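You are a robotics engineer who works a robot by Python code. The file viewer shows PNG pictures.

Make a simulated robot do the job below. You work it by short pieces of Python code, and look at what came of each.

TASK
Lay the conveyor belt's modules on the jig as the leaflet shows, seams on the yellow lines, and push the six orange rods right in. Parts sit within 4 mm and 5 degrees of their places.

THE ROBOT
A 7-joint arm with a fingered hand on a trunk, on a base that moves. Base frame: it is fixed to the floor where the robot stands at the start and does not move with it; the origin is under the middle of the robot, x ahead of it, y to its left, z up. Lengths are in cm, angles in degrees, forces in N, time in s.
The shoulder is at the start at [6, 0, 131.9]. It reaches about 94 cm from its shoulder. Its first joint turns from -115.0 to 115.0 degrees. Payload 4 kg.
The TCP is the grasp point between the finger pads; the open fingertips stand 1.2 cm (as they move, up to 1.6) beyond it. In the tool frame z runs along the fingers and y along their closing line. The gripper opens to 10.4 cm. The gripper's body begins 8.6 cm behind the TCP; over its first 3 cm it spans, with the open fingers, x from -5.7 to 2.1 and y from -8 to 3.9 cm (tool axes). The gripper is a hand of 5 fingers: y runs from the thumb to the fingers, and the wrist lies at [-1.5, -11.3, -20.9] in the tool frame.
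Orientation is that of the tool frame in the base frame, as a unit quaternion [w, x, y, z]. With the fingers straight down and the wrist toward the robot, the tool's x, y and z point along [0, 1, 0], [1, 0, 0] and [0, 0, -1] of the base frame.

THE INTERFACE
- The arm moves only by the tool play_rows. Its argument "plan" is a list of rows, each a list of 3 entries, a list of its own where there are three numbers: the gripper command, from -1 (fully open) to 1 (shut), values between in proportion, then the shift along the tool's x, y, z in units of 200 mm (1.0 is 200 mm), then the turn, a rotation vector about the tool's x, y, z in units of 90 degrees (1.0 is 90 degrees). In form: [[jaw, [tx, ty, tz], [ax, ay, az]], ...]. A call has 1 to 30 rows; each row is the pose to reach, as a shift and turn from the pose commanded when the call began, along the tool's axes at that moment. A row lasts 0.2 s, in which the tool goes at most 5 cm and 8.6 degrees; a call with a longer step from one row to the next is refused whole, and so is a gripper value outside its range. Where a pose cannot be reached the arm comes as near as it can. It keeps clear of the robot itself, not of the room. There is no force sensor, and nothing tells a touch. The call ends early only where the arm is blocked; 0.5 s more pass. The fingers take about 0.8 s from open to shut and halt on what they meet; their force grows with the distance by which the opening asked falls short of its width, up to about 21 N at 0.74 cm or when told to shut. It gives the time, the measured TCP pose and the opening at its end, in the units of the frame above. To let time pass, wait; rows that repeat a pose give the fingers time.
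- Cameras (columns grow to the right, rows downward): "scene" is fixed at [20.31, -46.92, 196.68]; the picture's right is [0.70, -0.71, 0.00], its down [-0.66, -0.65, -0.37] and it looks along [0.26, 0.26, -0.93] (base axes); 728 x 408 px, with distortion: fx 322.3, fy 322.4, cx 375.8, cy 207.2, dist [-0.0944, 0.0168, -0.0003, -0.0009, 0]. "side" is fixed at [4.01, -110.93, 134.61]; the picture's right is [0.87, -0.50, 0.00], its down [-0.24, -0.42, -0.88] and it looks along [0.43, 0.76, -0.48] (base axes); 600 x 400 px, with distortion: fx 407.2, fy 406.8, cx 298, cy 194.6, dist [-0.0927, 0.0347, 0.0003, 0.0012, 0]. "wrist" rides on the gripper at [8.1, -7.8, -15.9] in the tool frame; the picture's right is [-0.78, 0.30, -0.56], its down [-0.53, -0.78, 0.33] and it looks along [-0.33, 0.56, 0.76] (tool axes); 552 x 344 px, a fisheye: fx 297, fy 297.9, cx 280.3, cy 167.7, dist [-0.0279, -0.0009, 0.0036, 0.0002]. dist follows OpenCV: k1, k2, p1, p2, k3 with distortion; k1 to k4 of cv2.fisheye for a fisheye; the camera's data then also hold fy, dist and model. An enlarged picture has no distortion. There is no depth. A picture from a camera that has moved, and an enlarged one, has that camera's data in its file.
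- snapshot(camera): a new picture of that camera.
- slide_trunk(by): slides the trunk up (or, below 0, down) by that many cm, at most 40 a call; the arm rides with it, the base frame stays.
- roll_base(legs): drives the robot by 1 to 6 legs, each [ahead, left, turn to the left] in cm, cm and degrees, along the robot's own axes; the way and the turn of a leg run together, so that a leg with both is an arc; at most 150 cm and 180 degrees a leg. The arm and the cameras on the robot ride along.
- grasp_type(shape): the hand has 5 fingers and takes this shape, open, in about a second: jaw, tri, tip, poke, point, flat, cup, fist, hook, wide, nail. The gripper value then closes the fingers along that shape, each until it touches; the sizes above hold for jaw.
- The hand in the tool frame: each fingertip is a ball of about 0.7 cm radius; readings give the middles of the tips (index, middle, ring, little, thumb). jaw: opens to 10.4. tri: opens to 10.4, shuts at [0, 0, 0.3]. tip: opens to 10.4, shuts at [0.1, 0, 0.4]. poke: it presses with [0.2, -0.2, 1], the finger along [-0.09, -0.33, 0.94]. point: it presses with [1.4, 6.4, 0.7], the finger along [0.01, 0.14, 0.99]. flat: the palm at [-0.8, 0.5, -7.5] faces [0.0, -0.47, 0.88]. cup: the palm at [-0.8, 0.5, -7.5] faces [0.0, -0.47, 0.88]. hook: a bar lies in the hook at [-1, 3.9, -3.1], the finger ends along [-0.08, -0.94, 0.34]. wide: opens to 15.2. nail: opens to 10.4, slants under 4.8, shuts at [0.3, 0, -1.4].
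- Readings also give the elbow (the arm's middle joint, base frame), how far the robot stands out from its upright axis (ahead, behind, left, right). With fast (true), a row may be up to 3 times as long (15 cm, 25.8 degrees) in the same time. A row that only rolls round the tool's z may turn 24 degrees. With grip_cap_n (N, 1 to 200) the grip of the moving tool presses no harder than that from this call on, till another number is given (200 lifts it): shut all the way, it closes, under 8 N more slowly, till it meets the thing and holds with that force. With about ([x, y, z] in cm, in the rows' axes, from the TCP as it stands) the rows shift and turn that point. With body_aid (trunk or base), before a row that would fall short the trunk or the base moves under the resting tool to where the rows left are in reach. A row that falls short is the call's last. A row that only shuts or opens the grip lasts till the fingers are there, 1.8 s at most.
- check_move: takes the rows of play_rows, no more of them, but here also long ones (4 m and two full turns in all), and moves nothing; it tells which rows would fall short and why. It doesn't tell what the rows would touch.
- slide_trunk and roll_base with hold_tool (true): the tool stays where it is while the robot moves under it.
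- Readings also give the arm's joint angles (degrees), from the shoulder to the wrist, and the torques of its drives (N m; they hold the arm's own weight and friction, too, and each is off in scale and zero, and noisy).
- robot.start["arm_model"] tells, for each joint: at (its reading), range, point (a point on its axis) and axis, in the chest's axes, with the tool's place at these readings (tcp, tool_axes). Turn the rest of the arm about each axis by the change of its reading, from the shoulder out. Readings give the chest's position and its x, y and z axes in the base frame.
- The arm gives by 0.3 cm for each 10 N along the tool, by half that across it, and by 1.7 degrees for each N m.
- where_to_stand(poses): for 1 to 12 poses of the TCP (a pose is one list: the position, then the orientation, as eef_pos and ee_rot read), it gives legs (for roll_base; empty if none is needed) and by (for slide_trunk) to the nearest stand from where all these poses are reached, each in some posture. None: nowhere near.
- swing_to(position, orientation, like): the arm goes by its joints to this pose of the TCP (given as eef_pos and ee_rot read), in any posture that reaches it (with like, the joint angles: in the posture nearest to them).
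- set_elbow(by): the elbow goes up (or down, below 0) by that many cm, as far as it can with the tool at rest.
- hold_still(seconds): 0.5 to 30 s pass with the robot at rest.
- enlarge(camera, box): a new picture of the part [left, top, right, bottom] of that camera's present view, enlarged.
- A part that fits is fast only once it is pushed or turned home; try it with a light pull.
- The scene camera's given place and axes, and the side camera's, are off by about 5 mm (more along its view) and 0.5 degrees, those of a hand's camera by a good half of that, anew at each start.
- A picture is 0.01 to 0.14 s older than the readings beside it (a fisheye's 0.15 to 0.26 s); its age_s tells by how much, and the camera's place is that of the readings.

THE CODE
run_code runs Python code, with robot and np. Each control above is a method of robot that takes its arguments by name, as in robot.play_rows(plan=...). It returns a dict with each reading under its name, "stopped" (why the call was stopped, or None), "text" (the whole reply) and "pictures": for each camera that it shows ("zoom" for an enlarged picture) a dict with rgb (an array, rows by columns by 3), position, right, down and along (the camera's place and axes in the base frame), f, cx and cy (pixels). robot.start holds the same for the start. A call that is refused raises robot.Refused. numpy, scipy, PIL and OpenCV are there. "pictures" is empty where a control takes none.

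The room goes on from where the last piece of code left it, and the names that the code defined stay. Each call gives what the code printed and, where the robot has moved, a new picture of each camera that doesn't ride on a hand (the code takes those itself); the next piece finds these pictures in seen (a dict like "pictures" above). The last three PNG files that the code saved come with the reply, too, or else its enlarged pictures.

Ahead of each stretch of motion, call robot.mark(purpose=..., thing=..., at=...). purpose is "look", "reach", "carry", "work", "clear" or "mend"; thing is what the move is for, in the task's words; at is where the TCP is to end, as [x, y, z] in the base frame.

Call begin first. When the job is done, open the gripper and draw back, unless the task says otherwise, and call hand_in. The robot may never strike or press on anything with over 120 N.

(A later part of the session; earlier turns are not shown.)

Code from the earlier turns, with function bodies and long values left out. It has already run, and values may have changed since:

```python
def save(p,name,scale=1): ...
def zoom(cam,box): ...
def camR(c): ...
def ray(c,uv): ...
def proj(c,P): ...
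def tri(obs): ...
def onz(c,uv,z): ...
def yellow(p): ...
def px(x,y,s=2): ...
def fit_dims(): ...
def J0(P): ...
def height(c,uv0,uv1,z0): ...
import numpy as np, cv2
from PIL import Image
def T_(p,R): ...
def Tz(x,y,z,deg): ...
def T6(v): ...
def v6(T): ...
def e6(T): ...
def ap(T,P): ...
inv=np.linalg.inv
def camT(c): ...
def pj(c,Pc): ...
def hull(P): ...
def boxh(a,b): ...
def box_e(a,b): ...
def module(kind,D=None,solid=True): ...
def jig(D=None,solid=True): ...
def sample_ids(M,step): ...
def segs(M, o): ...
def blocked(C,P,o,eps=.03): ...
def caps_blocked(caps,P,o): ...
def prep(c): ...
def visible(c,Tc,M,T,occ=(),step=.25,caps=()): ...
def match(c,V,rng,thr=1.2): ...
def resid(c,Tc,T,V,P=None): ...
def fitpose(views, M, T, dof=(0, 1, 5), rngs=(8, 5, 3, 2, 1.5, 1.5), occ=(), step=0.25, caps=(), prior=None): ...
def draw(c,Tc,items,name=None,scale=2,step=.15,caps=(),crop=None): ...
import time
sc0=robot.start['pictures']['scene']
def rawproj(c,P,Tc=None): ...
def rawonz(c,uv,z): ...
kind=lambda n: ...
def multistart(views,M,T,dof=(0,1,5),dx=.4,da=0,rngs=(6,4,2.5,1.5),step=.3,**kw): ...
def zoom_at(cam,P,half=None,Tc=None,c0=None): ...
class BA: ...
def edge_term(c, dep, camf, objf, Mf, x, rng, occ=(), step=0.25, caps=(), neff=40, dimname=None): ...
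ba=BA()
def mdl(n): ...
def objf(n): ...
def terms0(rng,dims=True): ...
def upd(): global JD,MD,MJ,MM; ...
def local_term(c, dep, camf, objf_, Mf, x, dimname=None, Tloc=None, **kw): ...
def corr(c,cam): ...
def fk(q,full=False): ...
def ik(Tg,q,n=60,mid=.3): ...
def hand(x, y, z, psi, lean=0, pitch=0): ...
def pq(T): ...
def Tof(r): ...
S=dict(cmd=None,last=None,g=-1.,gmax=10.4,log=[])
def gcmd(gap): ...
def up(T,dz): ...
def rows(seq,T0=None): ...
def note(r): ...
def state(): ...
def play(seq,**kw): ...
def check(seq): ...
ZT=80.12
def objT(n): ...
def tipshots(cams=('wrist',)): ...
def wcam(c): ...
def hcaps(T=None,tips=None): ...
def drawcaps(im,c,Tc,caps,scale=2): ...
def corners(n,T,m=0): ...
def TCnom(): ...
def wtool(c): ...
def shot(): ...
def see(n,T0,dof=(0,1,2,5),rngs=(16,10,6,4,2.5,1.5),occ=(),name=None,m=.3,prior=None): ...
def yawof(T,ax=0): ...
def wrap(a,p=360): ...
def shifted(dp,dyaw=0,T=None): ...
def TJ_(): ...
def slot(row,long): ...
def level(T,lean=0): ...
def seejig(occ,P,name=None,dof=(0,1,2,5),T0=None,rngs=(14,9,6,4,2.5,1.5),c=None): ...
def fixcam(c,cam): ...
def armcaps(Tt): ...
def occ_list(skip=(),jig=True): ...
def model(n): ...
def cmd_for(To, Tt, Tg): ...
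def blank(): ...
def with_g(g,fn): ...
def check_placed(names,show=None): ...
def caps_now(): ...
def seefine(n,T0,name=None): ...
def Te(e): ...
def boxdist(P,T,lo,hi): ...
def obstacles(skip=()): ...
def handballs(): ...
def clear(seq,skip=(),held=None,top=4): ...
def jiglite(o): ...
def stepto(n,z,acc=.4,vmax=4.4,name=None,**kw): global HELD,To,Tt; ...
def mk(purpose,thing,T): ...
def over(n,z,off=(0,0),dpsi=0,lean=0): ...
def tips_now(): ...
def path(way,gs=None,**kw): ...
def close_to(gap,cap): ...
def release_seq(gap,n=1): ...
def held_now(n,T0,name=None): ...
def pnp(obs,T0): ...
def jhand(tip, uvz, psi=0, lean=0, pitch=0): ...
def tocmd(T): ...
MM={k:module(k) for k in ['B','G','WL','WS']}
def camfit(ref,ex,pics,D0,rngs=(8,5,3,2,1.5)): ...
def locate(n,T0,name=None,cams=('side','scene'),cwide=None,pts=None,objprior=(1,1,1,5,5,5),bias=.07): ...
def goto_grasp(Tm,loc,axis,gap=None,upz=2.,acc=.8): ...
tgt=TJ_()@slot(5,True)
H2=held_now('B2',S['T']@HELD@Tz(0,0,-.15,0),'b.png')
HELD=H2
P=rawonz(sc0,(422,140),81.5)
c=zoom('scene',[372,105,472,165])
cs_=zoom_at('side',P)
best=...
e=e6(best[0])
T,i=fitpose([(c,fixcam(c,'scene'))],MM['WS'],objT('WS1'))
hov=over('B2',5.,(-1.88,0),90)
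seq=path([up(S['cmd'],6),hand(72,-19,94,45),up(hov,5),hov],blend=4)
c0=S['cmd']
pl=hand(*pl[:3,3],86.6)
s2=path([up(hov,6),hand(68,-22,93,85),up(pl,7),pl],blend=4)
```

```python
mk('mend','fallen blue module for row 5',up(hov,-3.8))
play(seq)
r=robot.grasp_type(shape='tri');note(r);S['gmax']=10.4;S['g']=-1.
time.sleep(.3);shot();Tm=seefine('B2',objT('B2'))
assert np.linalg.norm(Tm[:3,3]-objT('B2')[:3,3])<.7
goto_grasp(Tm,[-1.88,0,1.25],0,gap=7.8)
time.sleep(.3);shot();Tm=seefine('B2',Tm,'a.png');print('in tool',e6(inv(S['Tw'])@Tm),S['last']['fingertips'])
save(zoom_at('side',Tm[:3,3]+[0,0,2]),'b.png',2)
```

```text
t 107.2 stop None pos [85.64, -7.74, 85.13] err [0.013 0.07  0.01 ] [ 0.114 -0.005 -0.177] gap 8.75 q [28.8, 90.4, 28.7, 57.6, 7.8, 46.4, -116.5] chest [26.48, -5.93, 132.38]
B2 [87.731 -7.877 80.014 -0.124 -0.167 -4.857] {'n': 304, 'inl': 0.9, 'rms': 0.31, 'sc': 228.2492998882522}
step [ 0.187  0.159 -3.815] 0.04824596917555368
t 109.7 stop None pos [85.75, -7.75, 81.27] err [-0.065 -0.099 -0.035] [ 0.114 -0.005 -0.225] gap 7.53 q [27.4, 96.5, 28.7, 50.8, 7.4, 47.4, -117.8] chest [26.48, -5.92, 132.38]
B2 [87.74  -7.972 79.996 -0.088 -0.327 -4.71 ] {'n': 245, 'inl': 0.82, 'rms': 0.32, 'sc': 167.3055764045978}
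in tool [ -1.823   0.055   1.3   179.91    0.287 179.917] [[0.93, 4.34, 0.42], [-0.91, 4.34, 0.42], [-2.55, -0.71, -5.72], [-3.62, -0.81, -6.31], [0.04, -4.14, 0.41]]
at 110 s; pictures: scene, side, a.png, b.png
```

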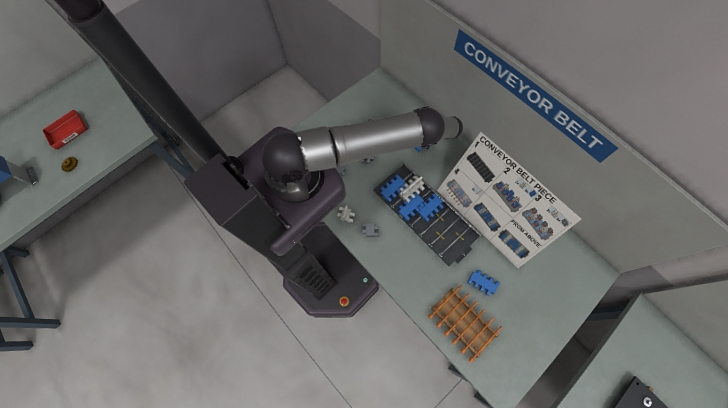

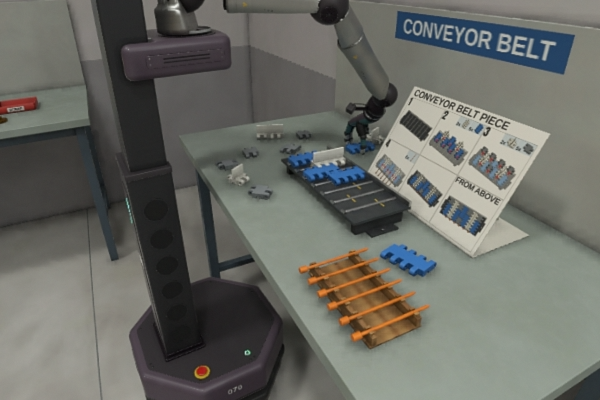

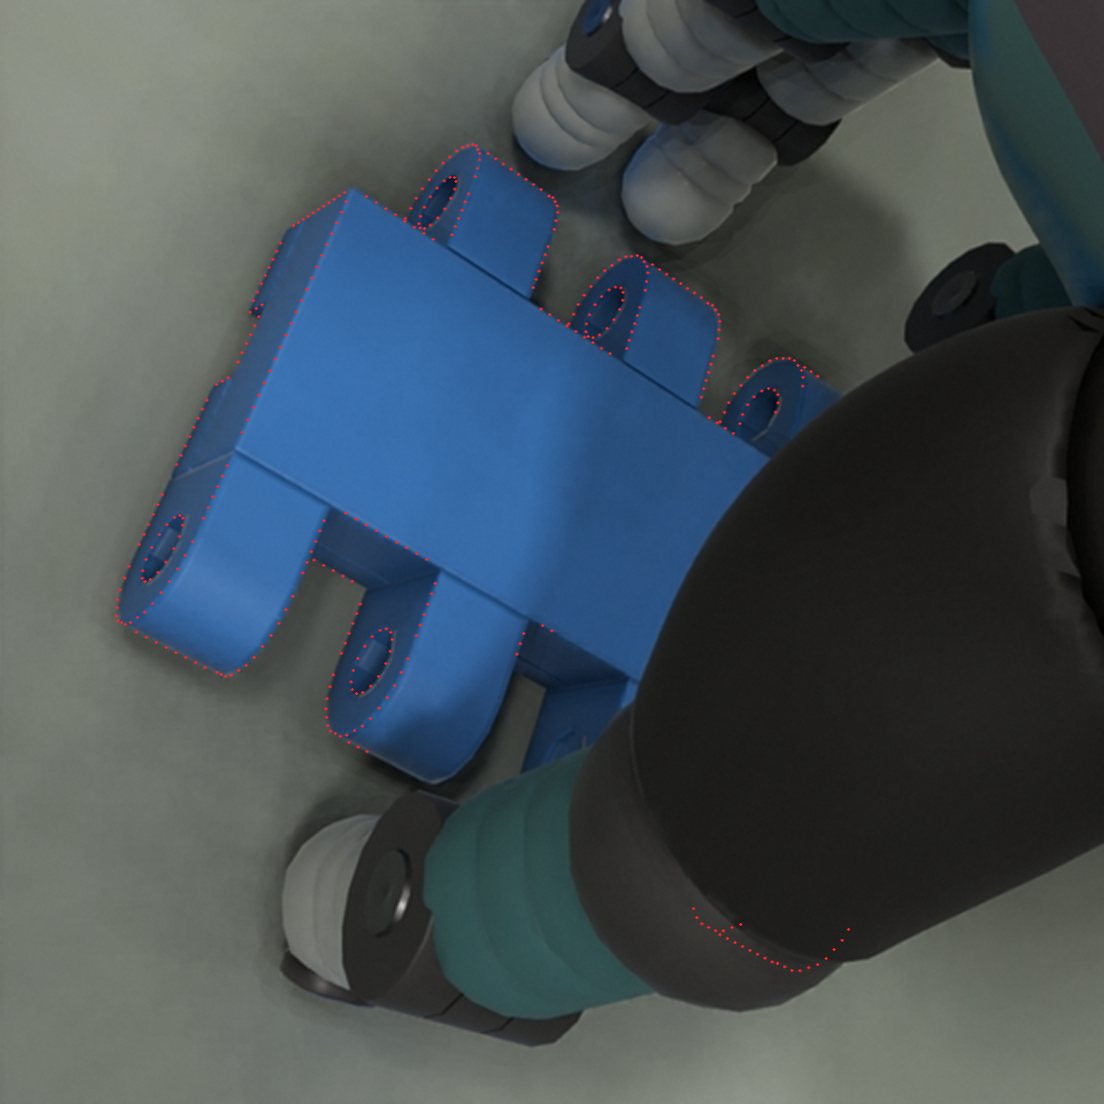

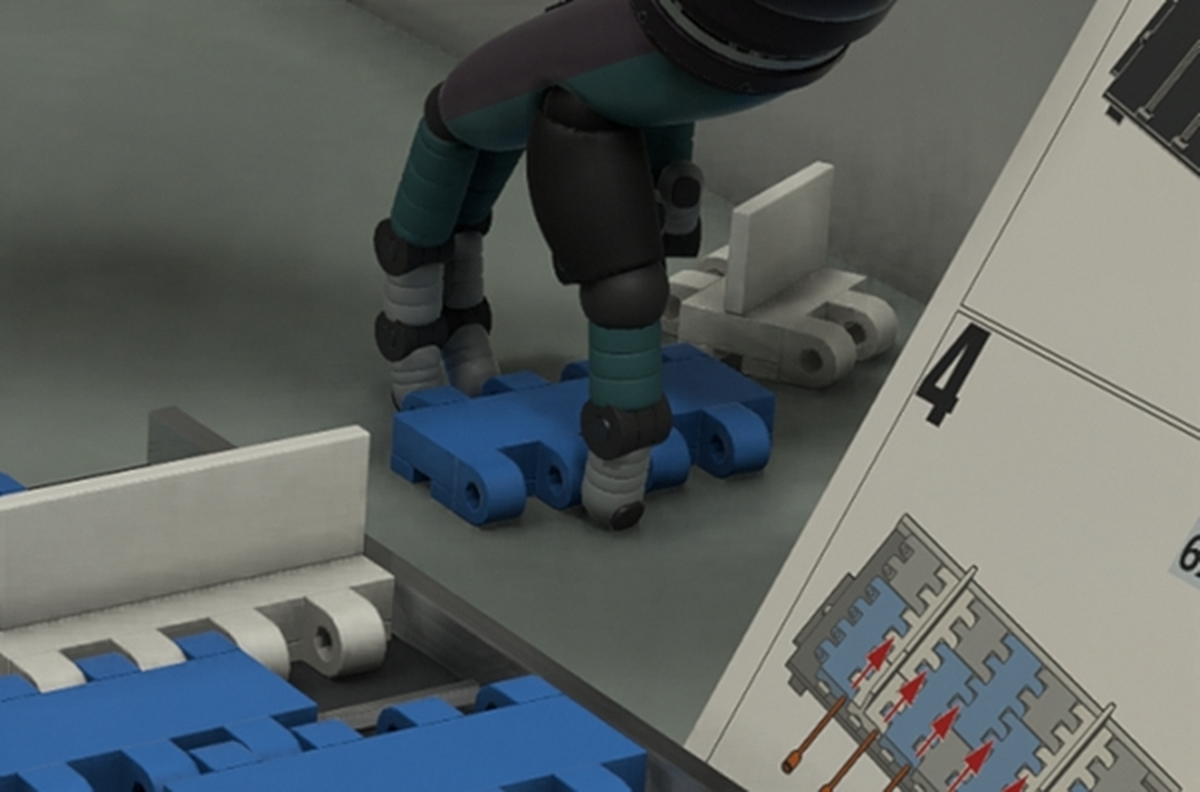

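```python
tp=tips_now();print(tp)
c=zoom('wrist',[225,150,345,290]);im=cv2.resize(c['rgb'],None,fx=2,fy=2,interpolation=cv2.INTER_CUBIC);im=np.clip(im*1.4,0,255).astype(np.uint8)
def drawtips(im,c,Tc,Tt,tips,s=2):
    for j in(0,1,4):
        P=ap(inv(Tc)@Tt,[tips[j]])[0];r=.78 if j==4 else .68;d=P/np.linalg.norm(P);a=np.cross(d,[0,1,0]);a/=np.linalg.norm(a);b_=np.cross(d,a)
        for u in (pj(c,np.array([P+r*(a*np.cos(t)+b_*np.sin(t)) for t in np.linspace(0,6.28,50)]))+.5)*s-.5: cv2.circle(im,(int(u[0]),int(u[1])),1,(255,0,0),-1)
    return im
tp[:,0]=[.9,-.9,0,0,0]
Image.fromarray(drawtips(im,c,wcam(c),S['Tw'],tp)).save('a.png')
```

```text
[[ 0.978  4.284  0.405]
 [-0.833  4.236  0.405]
 [-2.457 -0.745 -5.695]
 [-3.57  -0.852 -6.295]
 [ 0.065 -4.169  0.405]]
at 110 s; pictures: scene, side, a.png
```

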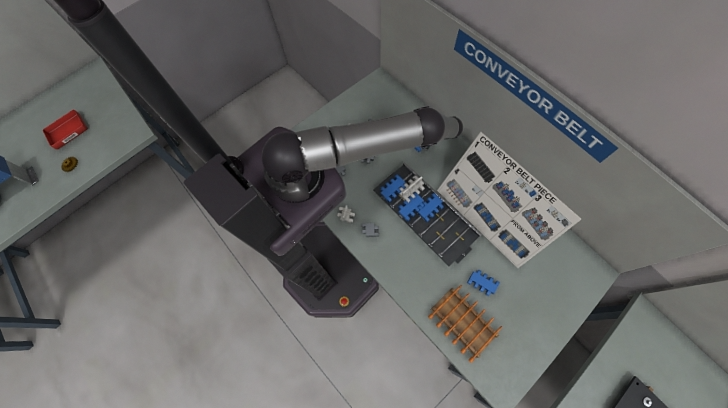

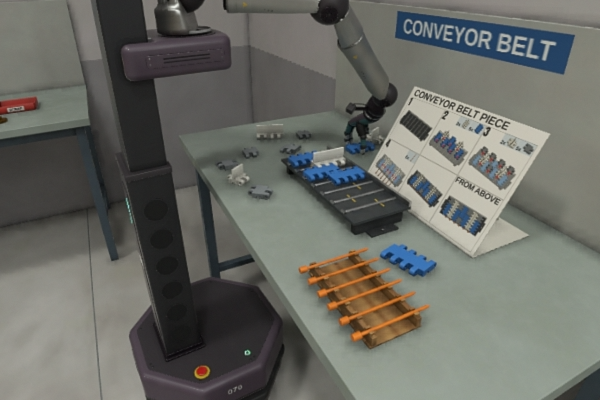

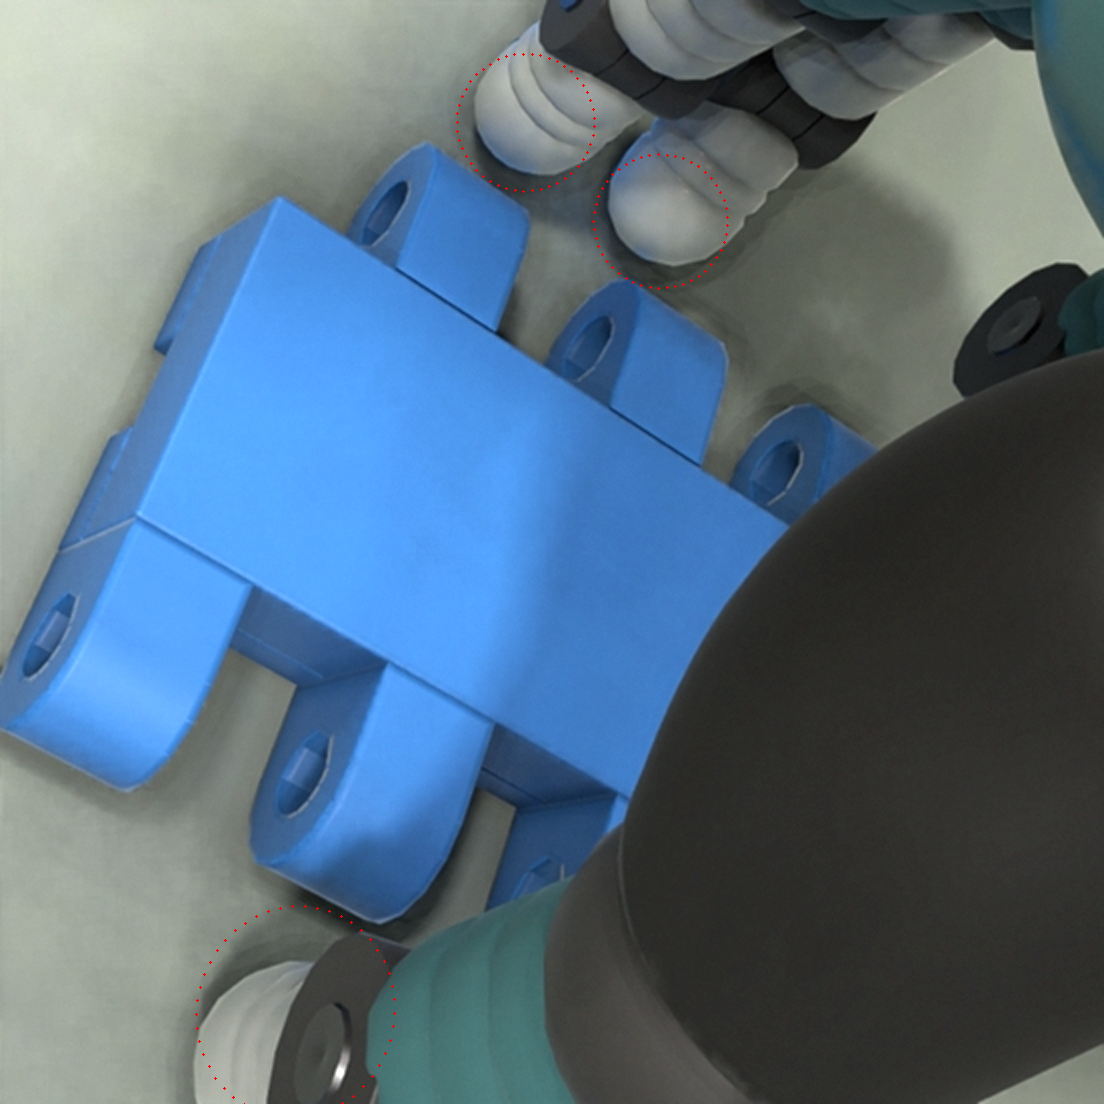

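```python
T1=shifted([0,0,-.17]);r=play([(S['g'],T1),(1.,T1),(1.,T1),(1.,T1),(1.,T1)],grip_cap_n=10);print(r['fingertips'])
HELD=held_now('B2',Tm)
play(path([up(S['cmd'],1.5)],acc=.6));H2=held_now('B2',S['T']@HELD,'a.png');print(S['last']['fingertips'])
r=robot.hold_still(seconds=3.5);note(r);H3=held_now('B2',S['T']@H2,'b.png');print(r['t'],r['finger_gap'],r['fingertips'])
```

```text
t 111.8 stop None pos [85.85, -7.7, 81.21] err [ 0.035 -0.049  0.075] [ 0.229 -0.01  -0.225] gap 6.15 q [27.4, 96.7, 28.8, 50.6, 7.4, 47.4, -117.9] chest [26.46, -5.91, 132.38]
[[0.91, 3.87, 0.39], [-0.89, 3.92, 0.41], [-2.5, -0.69, -6.15], [-3.6, -0.75, -6.83], [0.0, -3.67, 0.31]]
{'n': 220, 'inl': 0.85, 'rms': 0.32, 'sc': 154.26670662338756} in tool [  -1.88     0.14     1.16  -179.957    0.309 -179.715]
t 113.0 stop None pos [85.66, -7.7, 82.75] err [-0.155 -0.049  0.115] [ 0.114 -0.005 -0.225] gap 6.13 q [27.9, 94.3, 28.8, 53.3, 7.4, 47.0, -117.3] chest [26.48, -5.93, 132.38]
{'n': 224, 'inl': 0.77, 'rms': 0.36, 'sc': 138.16685123912086} in tool [  -1.877    0.156    1.302 -179.272   -2.326  179.92 ]
[[0.74, 4.0, 0.44], [-0.89, 3.92, 0.41], [-2.6, -0.42, -6.64], [-3.74, -0.6, -7.15], [0.01, -3.68, 0.25]]
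{'n': 220, 'inl': 0.74, 'rms': 0.34, 'sc': 134.7938586035163} in tool [  -1.811    0.126    1.316 -179.15    -2.549 -179.433]
116.5 6.13 [[0.91, 3.95, 0.46], [-0.9, 3.82, 0.41], [-2.6, -0.42, -6.64], [-3.74, -0.6, -7.15], [0.13, -3.85, 0.25]]
at 117 s; pictures: scene, side, a.png, b.png
```

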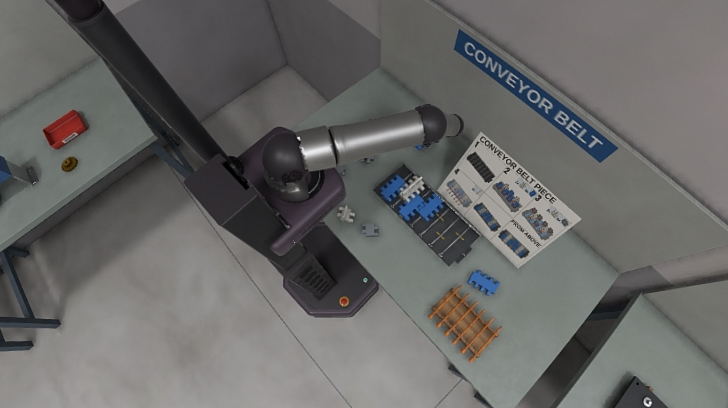

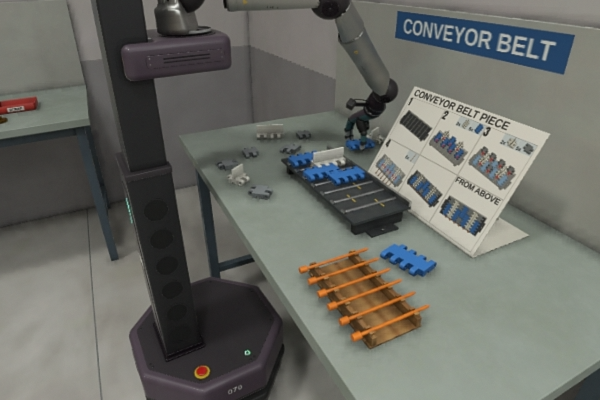

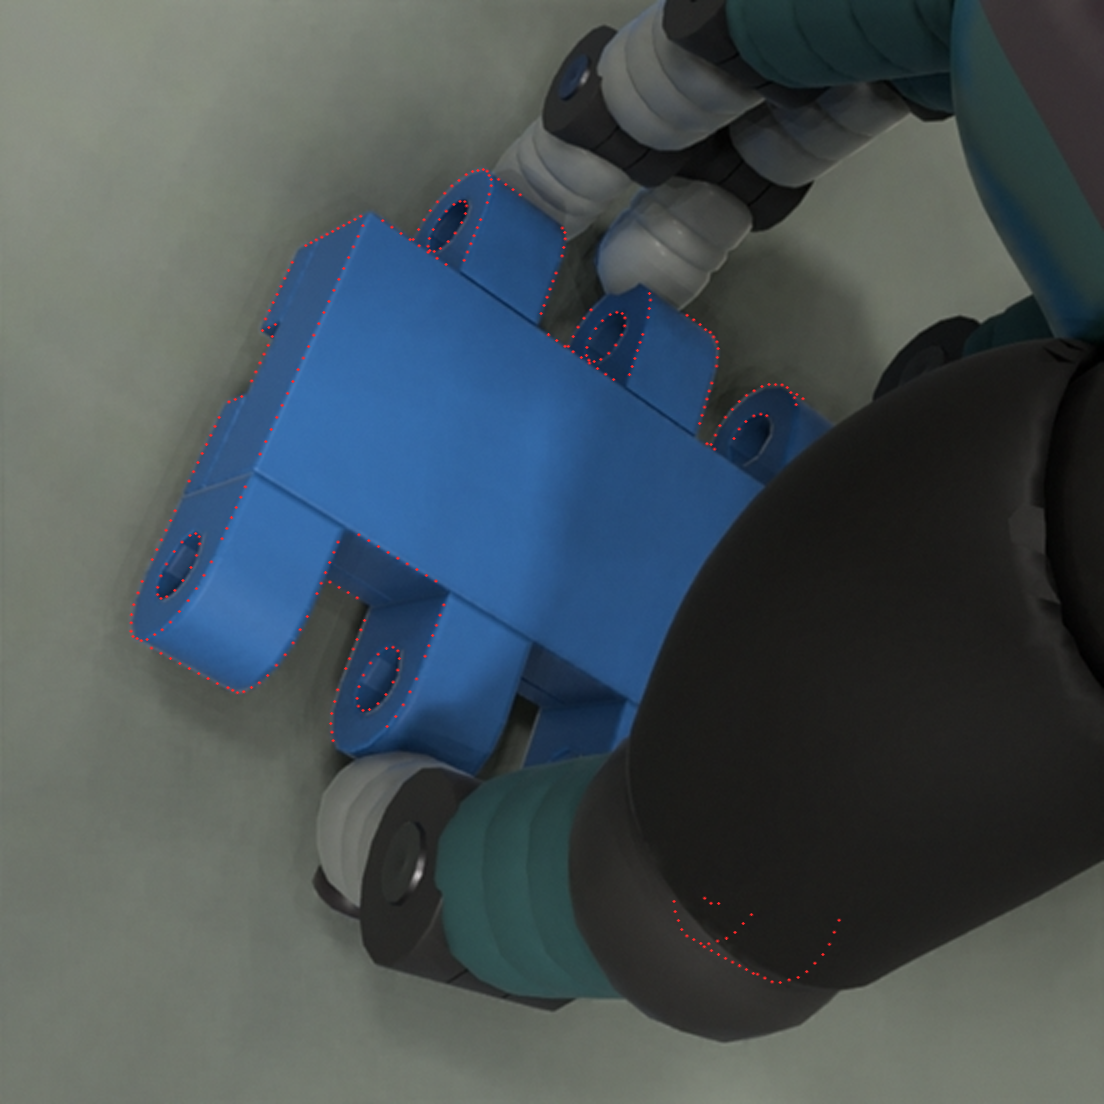

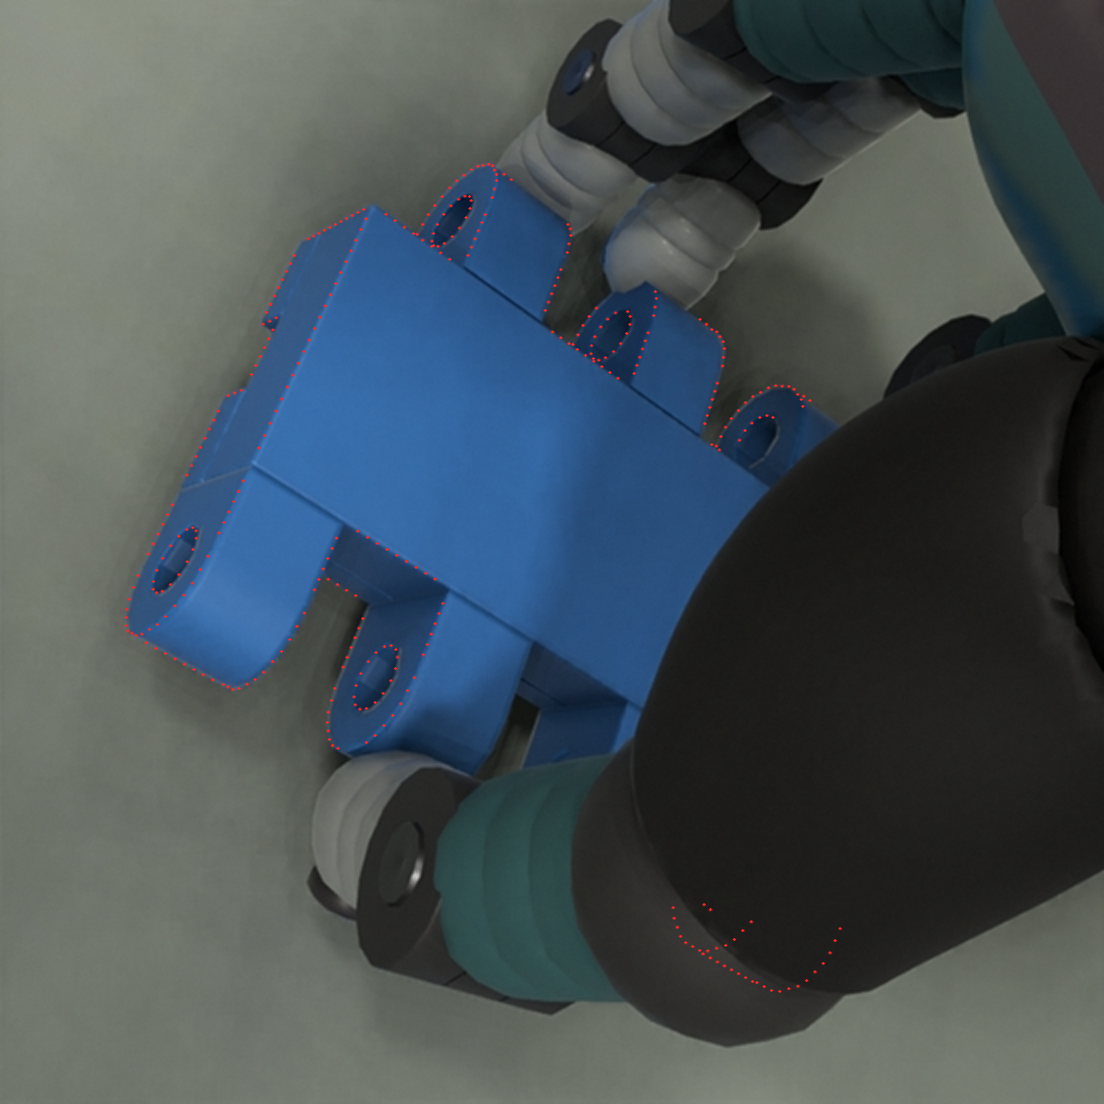

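```python
HELD=H3;tgt=TJ_()@slot(5,True)@Tz(-.07,0,0,0);hov=up(tgt,2.4)@inv(HELD)
mk('carry','long blue module to row 5',up(hov,-2.2))
seq=path([shifted([-2,0,8.5]),hand(69,-18,93,85),up(hov,4.5),hov],blend=5,acc=1.,vmax=3.6);check(seq);clear(seq,['B2'],('B2',HELD),6)
play(seq);time.sleep(.3);shot()
CWp=[[130,30,330,230],[130,170,304,344],[250,0,420,130]]
To,Tt=locate('B2',S['Tw']@HELD,name=True,cwide=CWp)
```

```text
18 rows: every row is in reach
fingertips at the last pose, as now bent (base frame): [[57.0, -31.8, 87.8], [58.8, -32.0, 87.9], [60.0, -36.1, 95.0], [61.1, -36.4, 95.5], [57.4, -39.5, 88.0]]
clearance [('B3', (0.8, 17)), ('table', (1.4, 0)), ('WS1', (2.2, 0)), ('WS1fin', (2.2, 0)), ('deck', (2.3, 17)), ('WL2fin', (2.5, 10))] of 18
t 121.2 stop None pos [57.69, -35.63, 88.2] err [-0.124  0.057 -0.024] [-0.202  0.229 -0.093] gap 0.01 q [73.1, 77.6, 21.5, 81.0, -2.5, 53.7, -148.2] chest [26.17, -6.0, 132.28]
 wrist [-2.817 -5.129  2.081  2.719  2.355  0.835] 0.12 cam [-0.028  0.021  0.005  0.19   0.127 -0.021] 0.76 
 fixed [-2.729 -5.201  2.302  2.483  0.968  1.353] 369 0.29 [('held', 293, 0.1), ('side', 369, 0.25)]
  B2 in jig [-2.833 -5.13   2.082  2.59   2.867  1.042] | in tool [  -1.684    0.339    1.705 -176.517   -4.917  179.374] | tool-cmd [-0.157 -0.324  0.094] tips [[0.94, 0.16, 0.35], [-0.95, 0.13, 0.24], [-2.49, -0.31, -6.5], [-3.69, -0.47, -7.07], [-0.04, -0.36, 0.24]]
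at 121 s; pictures: scene, side, a.png
```

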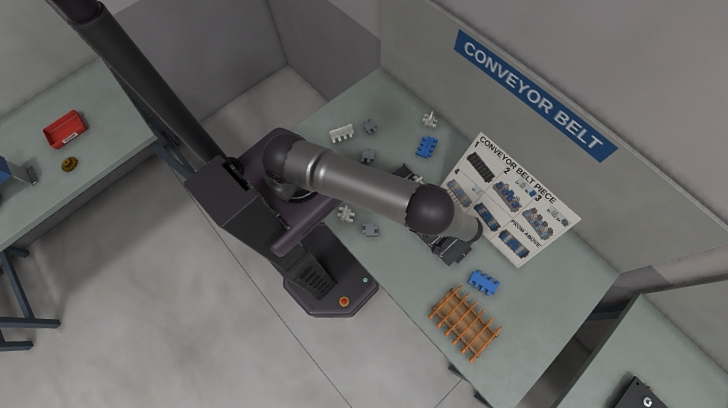

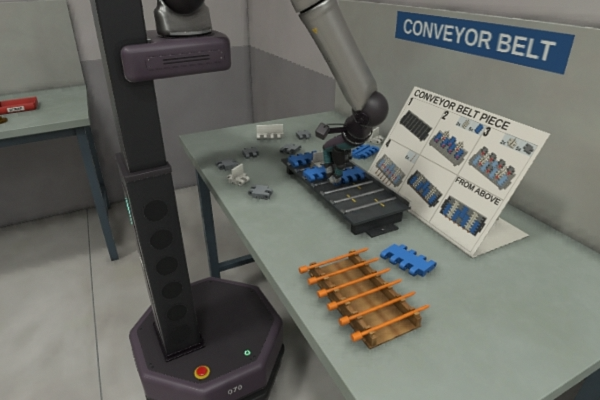

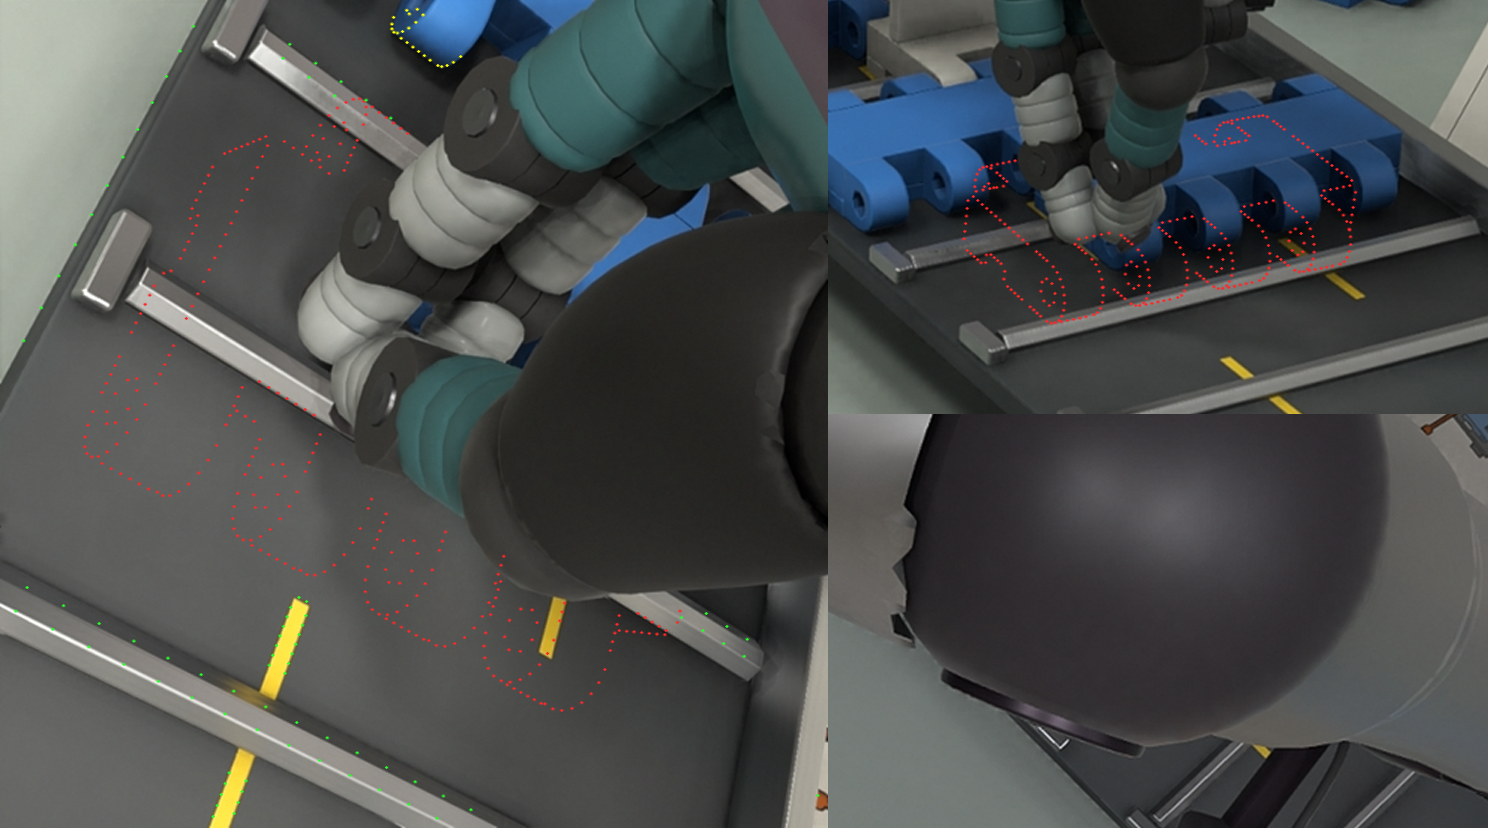

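```python
c=zoom('scene',[377,110,477,170]);save(c,'a.png',2);P=rawonz(sc0,(427,147),81.5);print(P)
save(zoom_at('side',P),'b.png',2)
print(S['last']['text']);print(rows(seq,seq[0][1])[:3])
for g,T in seq: print(g,e6(T))
```

```text
[ 86.782 -11.234  81.5  ]
t: 121.2
eef_pos: [57.69, -35.63, 88.2]
ee_rot: [0.02, 0.025, 0.999, -0.01]
finger_gap: 0.01
shape: tri
fingertips: [[0.94, 0.16, 0.35], [-0.95, 0.13, 0.24], [-2.49, -0.31, -6.5], [-3.69, -0.47, -7.07], [-0.04, -0.36, 0.24]]
joint angles: [73.1, 77.6, 21.5, 81.0, -2.5, 53.7, -148.2]
joint torques: [-0.89, -21.4, 3.37, -2.44, 0.71, 0.76, -0.2]
elbow: [41.74, -38.88, 139.7]
joints allow a turn about the tool's z of: [90.0, -90.0]
trunk travel left (down, up): [-90.4, 8.6]
robot x, y, heading: [25.76, -5.87, -0.2]
stands out: [37.6, 27.6, 27.6, 47.4]
chest position: [26.17, -6.0, 132.28]
chest axes: [[1.0, 0.0011, -0.0008], [-0.0011, 1.0, 0.0012], [0.0008, -0.0012, 1.0]]
[[1.0, [0.0, -0.0, 0.0], [0.0, 0.0, -0.0]], [1.0, [0.0166, -0.0014, -0.07078], [0.0, 0.0, -0.0]], [1.0, [0.04427, -0.00373, -0.18881], [0.0, 0.0, -0.0]]]
1.0 [  85.703   -7.651   83.108 -180.       0.     175.181]
1.0 [  85.37    -7.651   84.524 -180.       0.     175.181]
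1.0 [  84.815   -7.651   86.884 -180.       0.     175.181]
1.0 [ 83.788  -7.86   90.014 180.      0.    175.178]
1.0 [ 81.136  -9.524  91.457 180.      0.    175.149]
1.0 [ 78.245 -11.542  91.836 180.      0.    175.113]
1.0 [ 75.354 -13.562  92.2   180.      0.    175.078]
1.0 [  72.462  -15.582   92.564 -180.       0.     175.042]
1.0 [  69.676  -17.746   92.878 -179.982    0.056  175.06 ]
1.0 [  67.442  -20.486   92.958 -179.882    0.362  175.315]
1.0 [  65.537  -23.477   92.915 -179.739    0.79   175.689]
1.0 [  63.641  -26.473   92.868 -179.593    1.221  176.068]
1.0 [  61.746  -29.47    92.821 -179.443    1.651  176.447]
1.0 [  59.851  -32.466   92.771 -179.291    2.08   176.828]
1.0 [  58.094  -35.245   92.393 -179.147    2.477  177.183]
1.0 [  57.814  -35.687   90.165 -179.124    2.54   177.239]
1.0 [  57.814  -35.687   88.71  -179.124    2.54   177.239]
1.0 [  57.814  -35.687   88.224 -179.124    2.54   177.239]
at 121 s; pictures: a.png, b.png
```

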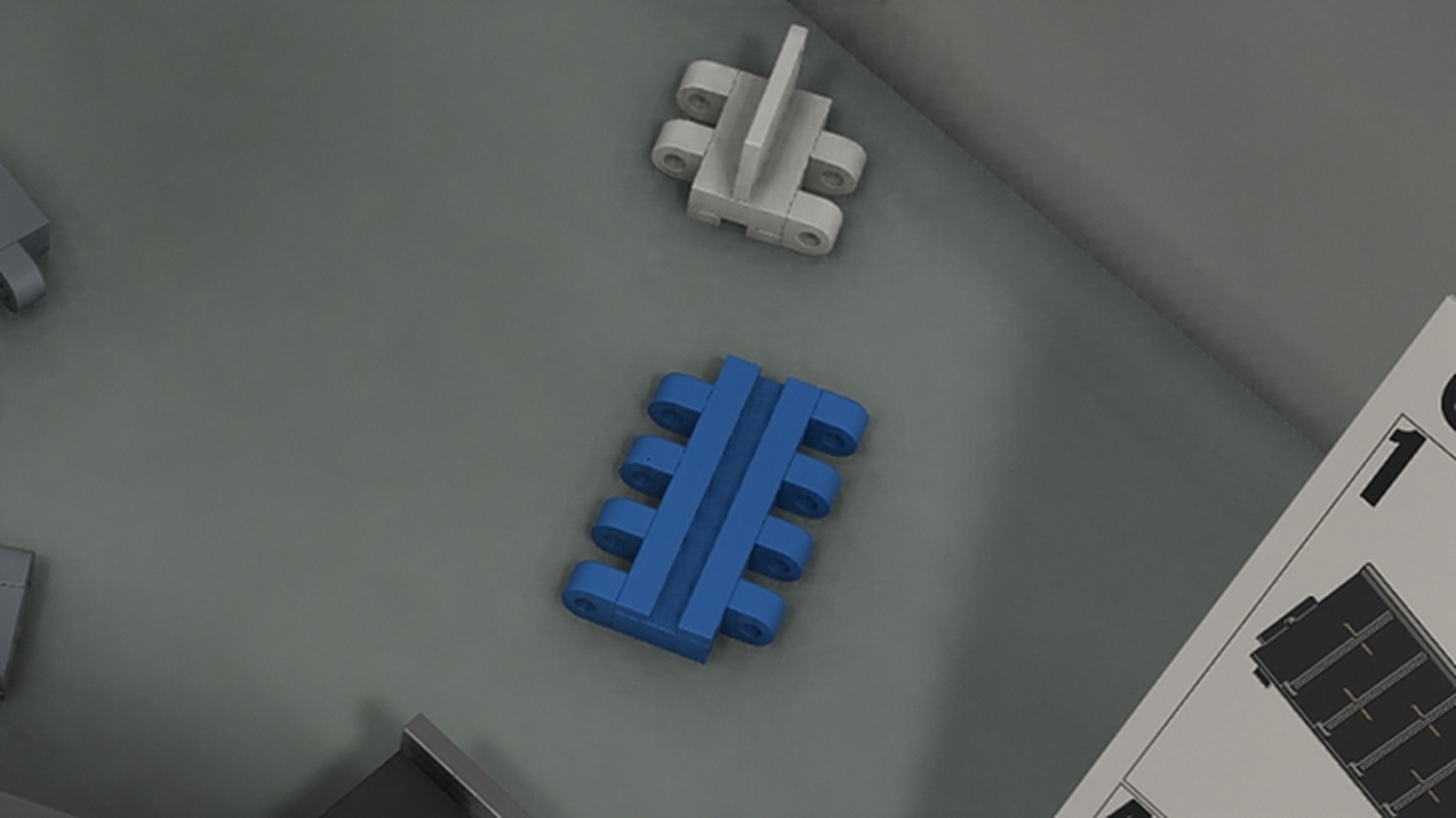

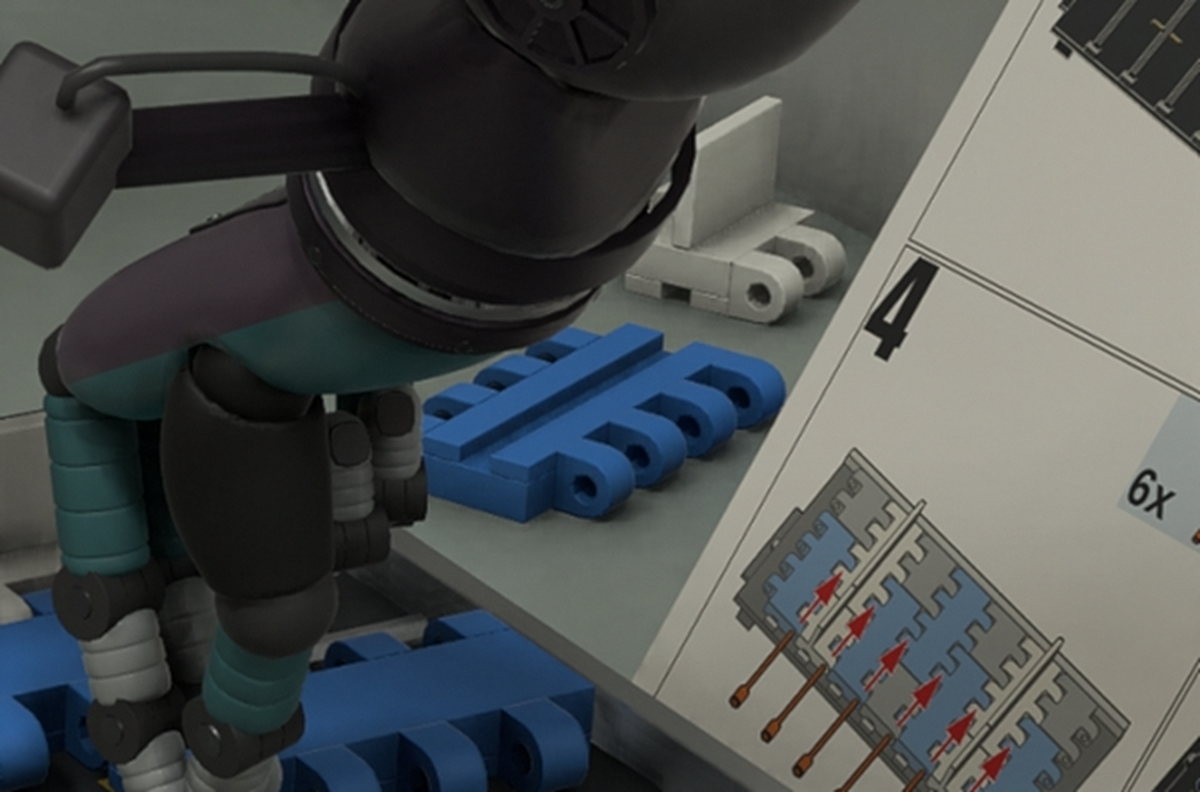

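```python
import inspect
import types
fs=[k for k,v in list(globals().items()) if isinstance(v,types.FunctionType)]
a=robot.snapshot(camera='scene')['pictures']['scene'];b=robot.snapshot(camera='side')['pictures']['side'];c=robot.snapshot(camera='wrist')['pictures']['wrist']
save(a,'a.png',2);save(b,'b.png',2);save(c,'c.png',2)
```

```text
at 121 s; pictures: a.png, b.png, c.png
```

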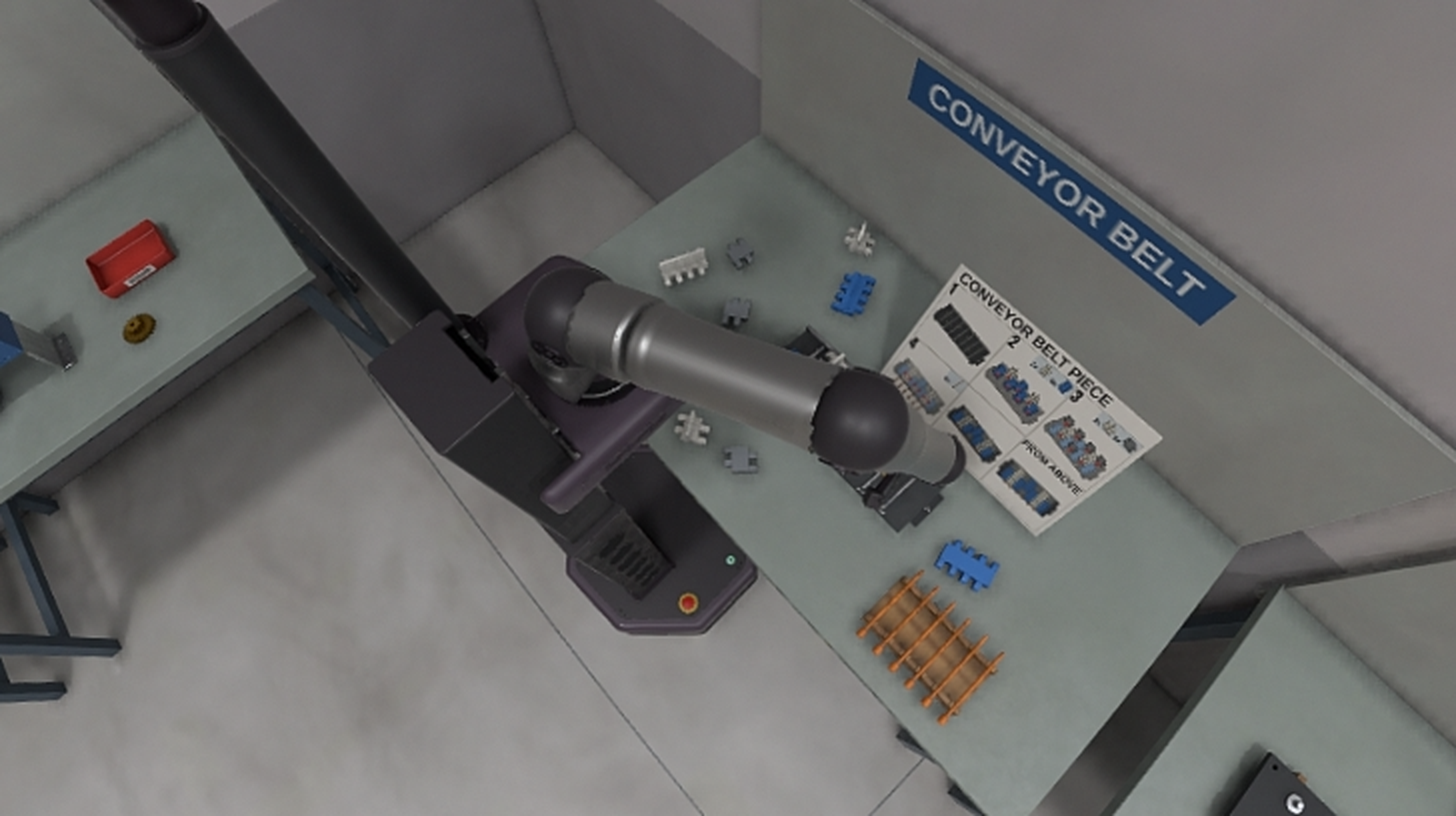

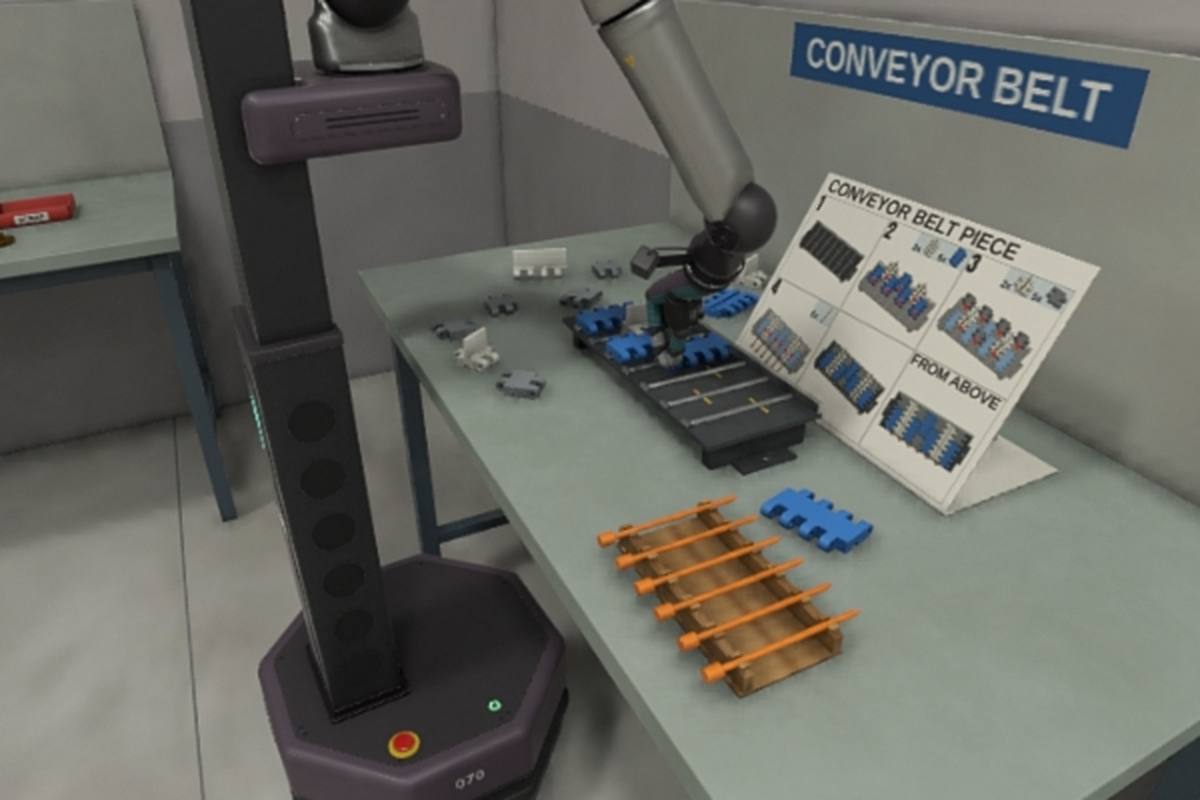

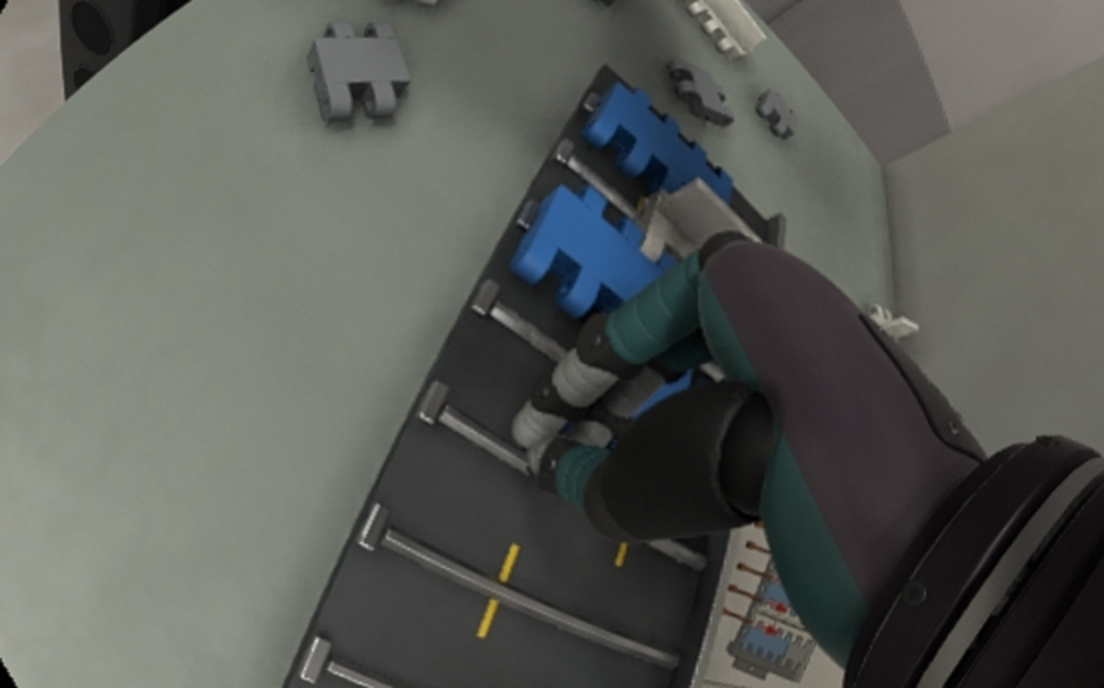

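```python
print([k for k in fs])
print(S['last']['text'])
z1=zoom_at('scene',np.array([86.5,-11.5,81.]));save(z1,'a.png',1)
z2=zoom_at('side',np.array([86.5,-11.5,81.]));save(z2,'b.png',1)
```

```text
['save', 'zoom', 'least_squares', 'camR', 'ray', 'proj', 'tri', 'onz', 'yellow', 'px', 'fit_dims', 'J0', 'height', 'map_coordinates', 'T_', 'Tz', 'T6', 'v6', 'e6', 'ap', 'camT', 'pj', 'hull', 'boxh', 'box_e', 'module', 'jig', 'sample_ids', 'segs', 'blocked', 'caps_blocked', 'prep', 'visible', 'match', 'resid', 'fitpose', 'draw', 'rawproj', 'rawonz', 'kind', 'multistart', 'zoom_at', 'edge_term', 'mk', 'mdl', 'objf', 'terms0', 'upd', 'local_term', 'camf', 'corr', 'fk', 'ik', 'hand', 'pq', 'gaussian_filter1d', 'Tof', 'gcmd', 'up', 'path', 'rows', 'note', 'state', 'play', 'check', 'objT', 'tipshots', 'wcam', 'hcaps', 'drawcaps', 'corners', 'TCnom', 'wtool', 'shot', 'caps_now', 'see', 'yawof', 'wrap', 'shifted', 'TJ_', 'slot', 'level', 'seejig', 'fixcam', 'armcaps', 'occ_list', 'jiglite', 'model', 'locate', 'cmd_for', 'blank', 'release_seq', 'with_g', 'check_placed', 'seefine', 'Te', 'goto_grasp', 'boxdist', 'obstacles', 'handballs', 'clear', 'close_to', '_jl', 'stepto', 'over', 'tips_now', '_path', 'held_now', 'pnp', 'jhand', 'tocmd', 'camfit', 'drawtips']
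t: 121.2
eef_pos: [57.69, -35.63, 88.2]
ee_rot: [0.02, 0.025, 0.999, -0.01]
finger_gap: 0.01
shape: tri
fingertips: [[0.94, 0.16, 0.35], [-0.95, 0.13, 0.24], [-2.49, -0.31, -6.5], [-3.69, -0.47, -7.07], [-0.04, -0.36, 0.24]]
joint angles: [73.1, 77.6, 21.5, 81.0, -2.5, 53.7, -148.2]
joint torques: [-0.89, -21.4, 3.37, -2.44, 0.71, 0.76, -0.2]
elbow: [41.74, -38.88, 139.7]
joints allow a turn about the tool's z of: [90.0, -90.0]
trunk travel left (down, up): [-90.4, 8.6]
robot x, y, heading: [25.76, -5.87, -0.2]
stands out: [37.6, 27.6, 27.6, 47.4]
chest position: [26.17, -6.0, 132.28]
chest axes: [[1.0, 0.0011, -0.0008], [-0.0011, 1.0, 0.0012], [0.0008, -0.0012, 1.0]]
at 121 s; pictures: a.png, b.png
```

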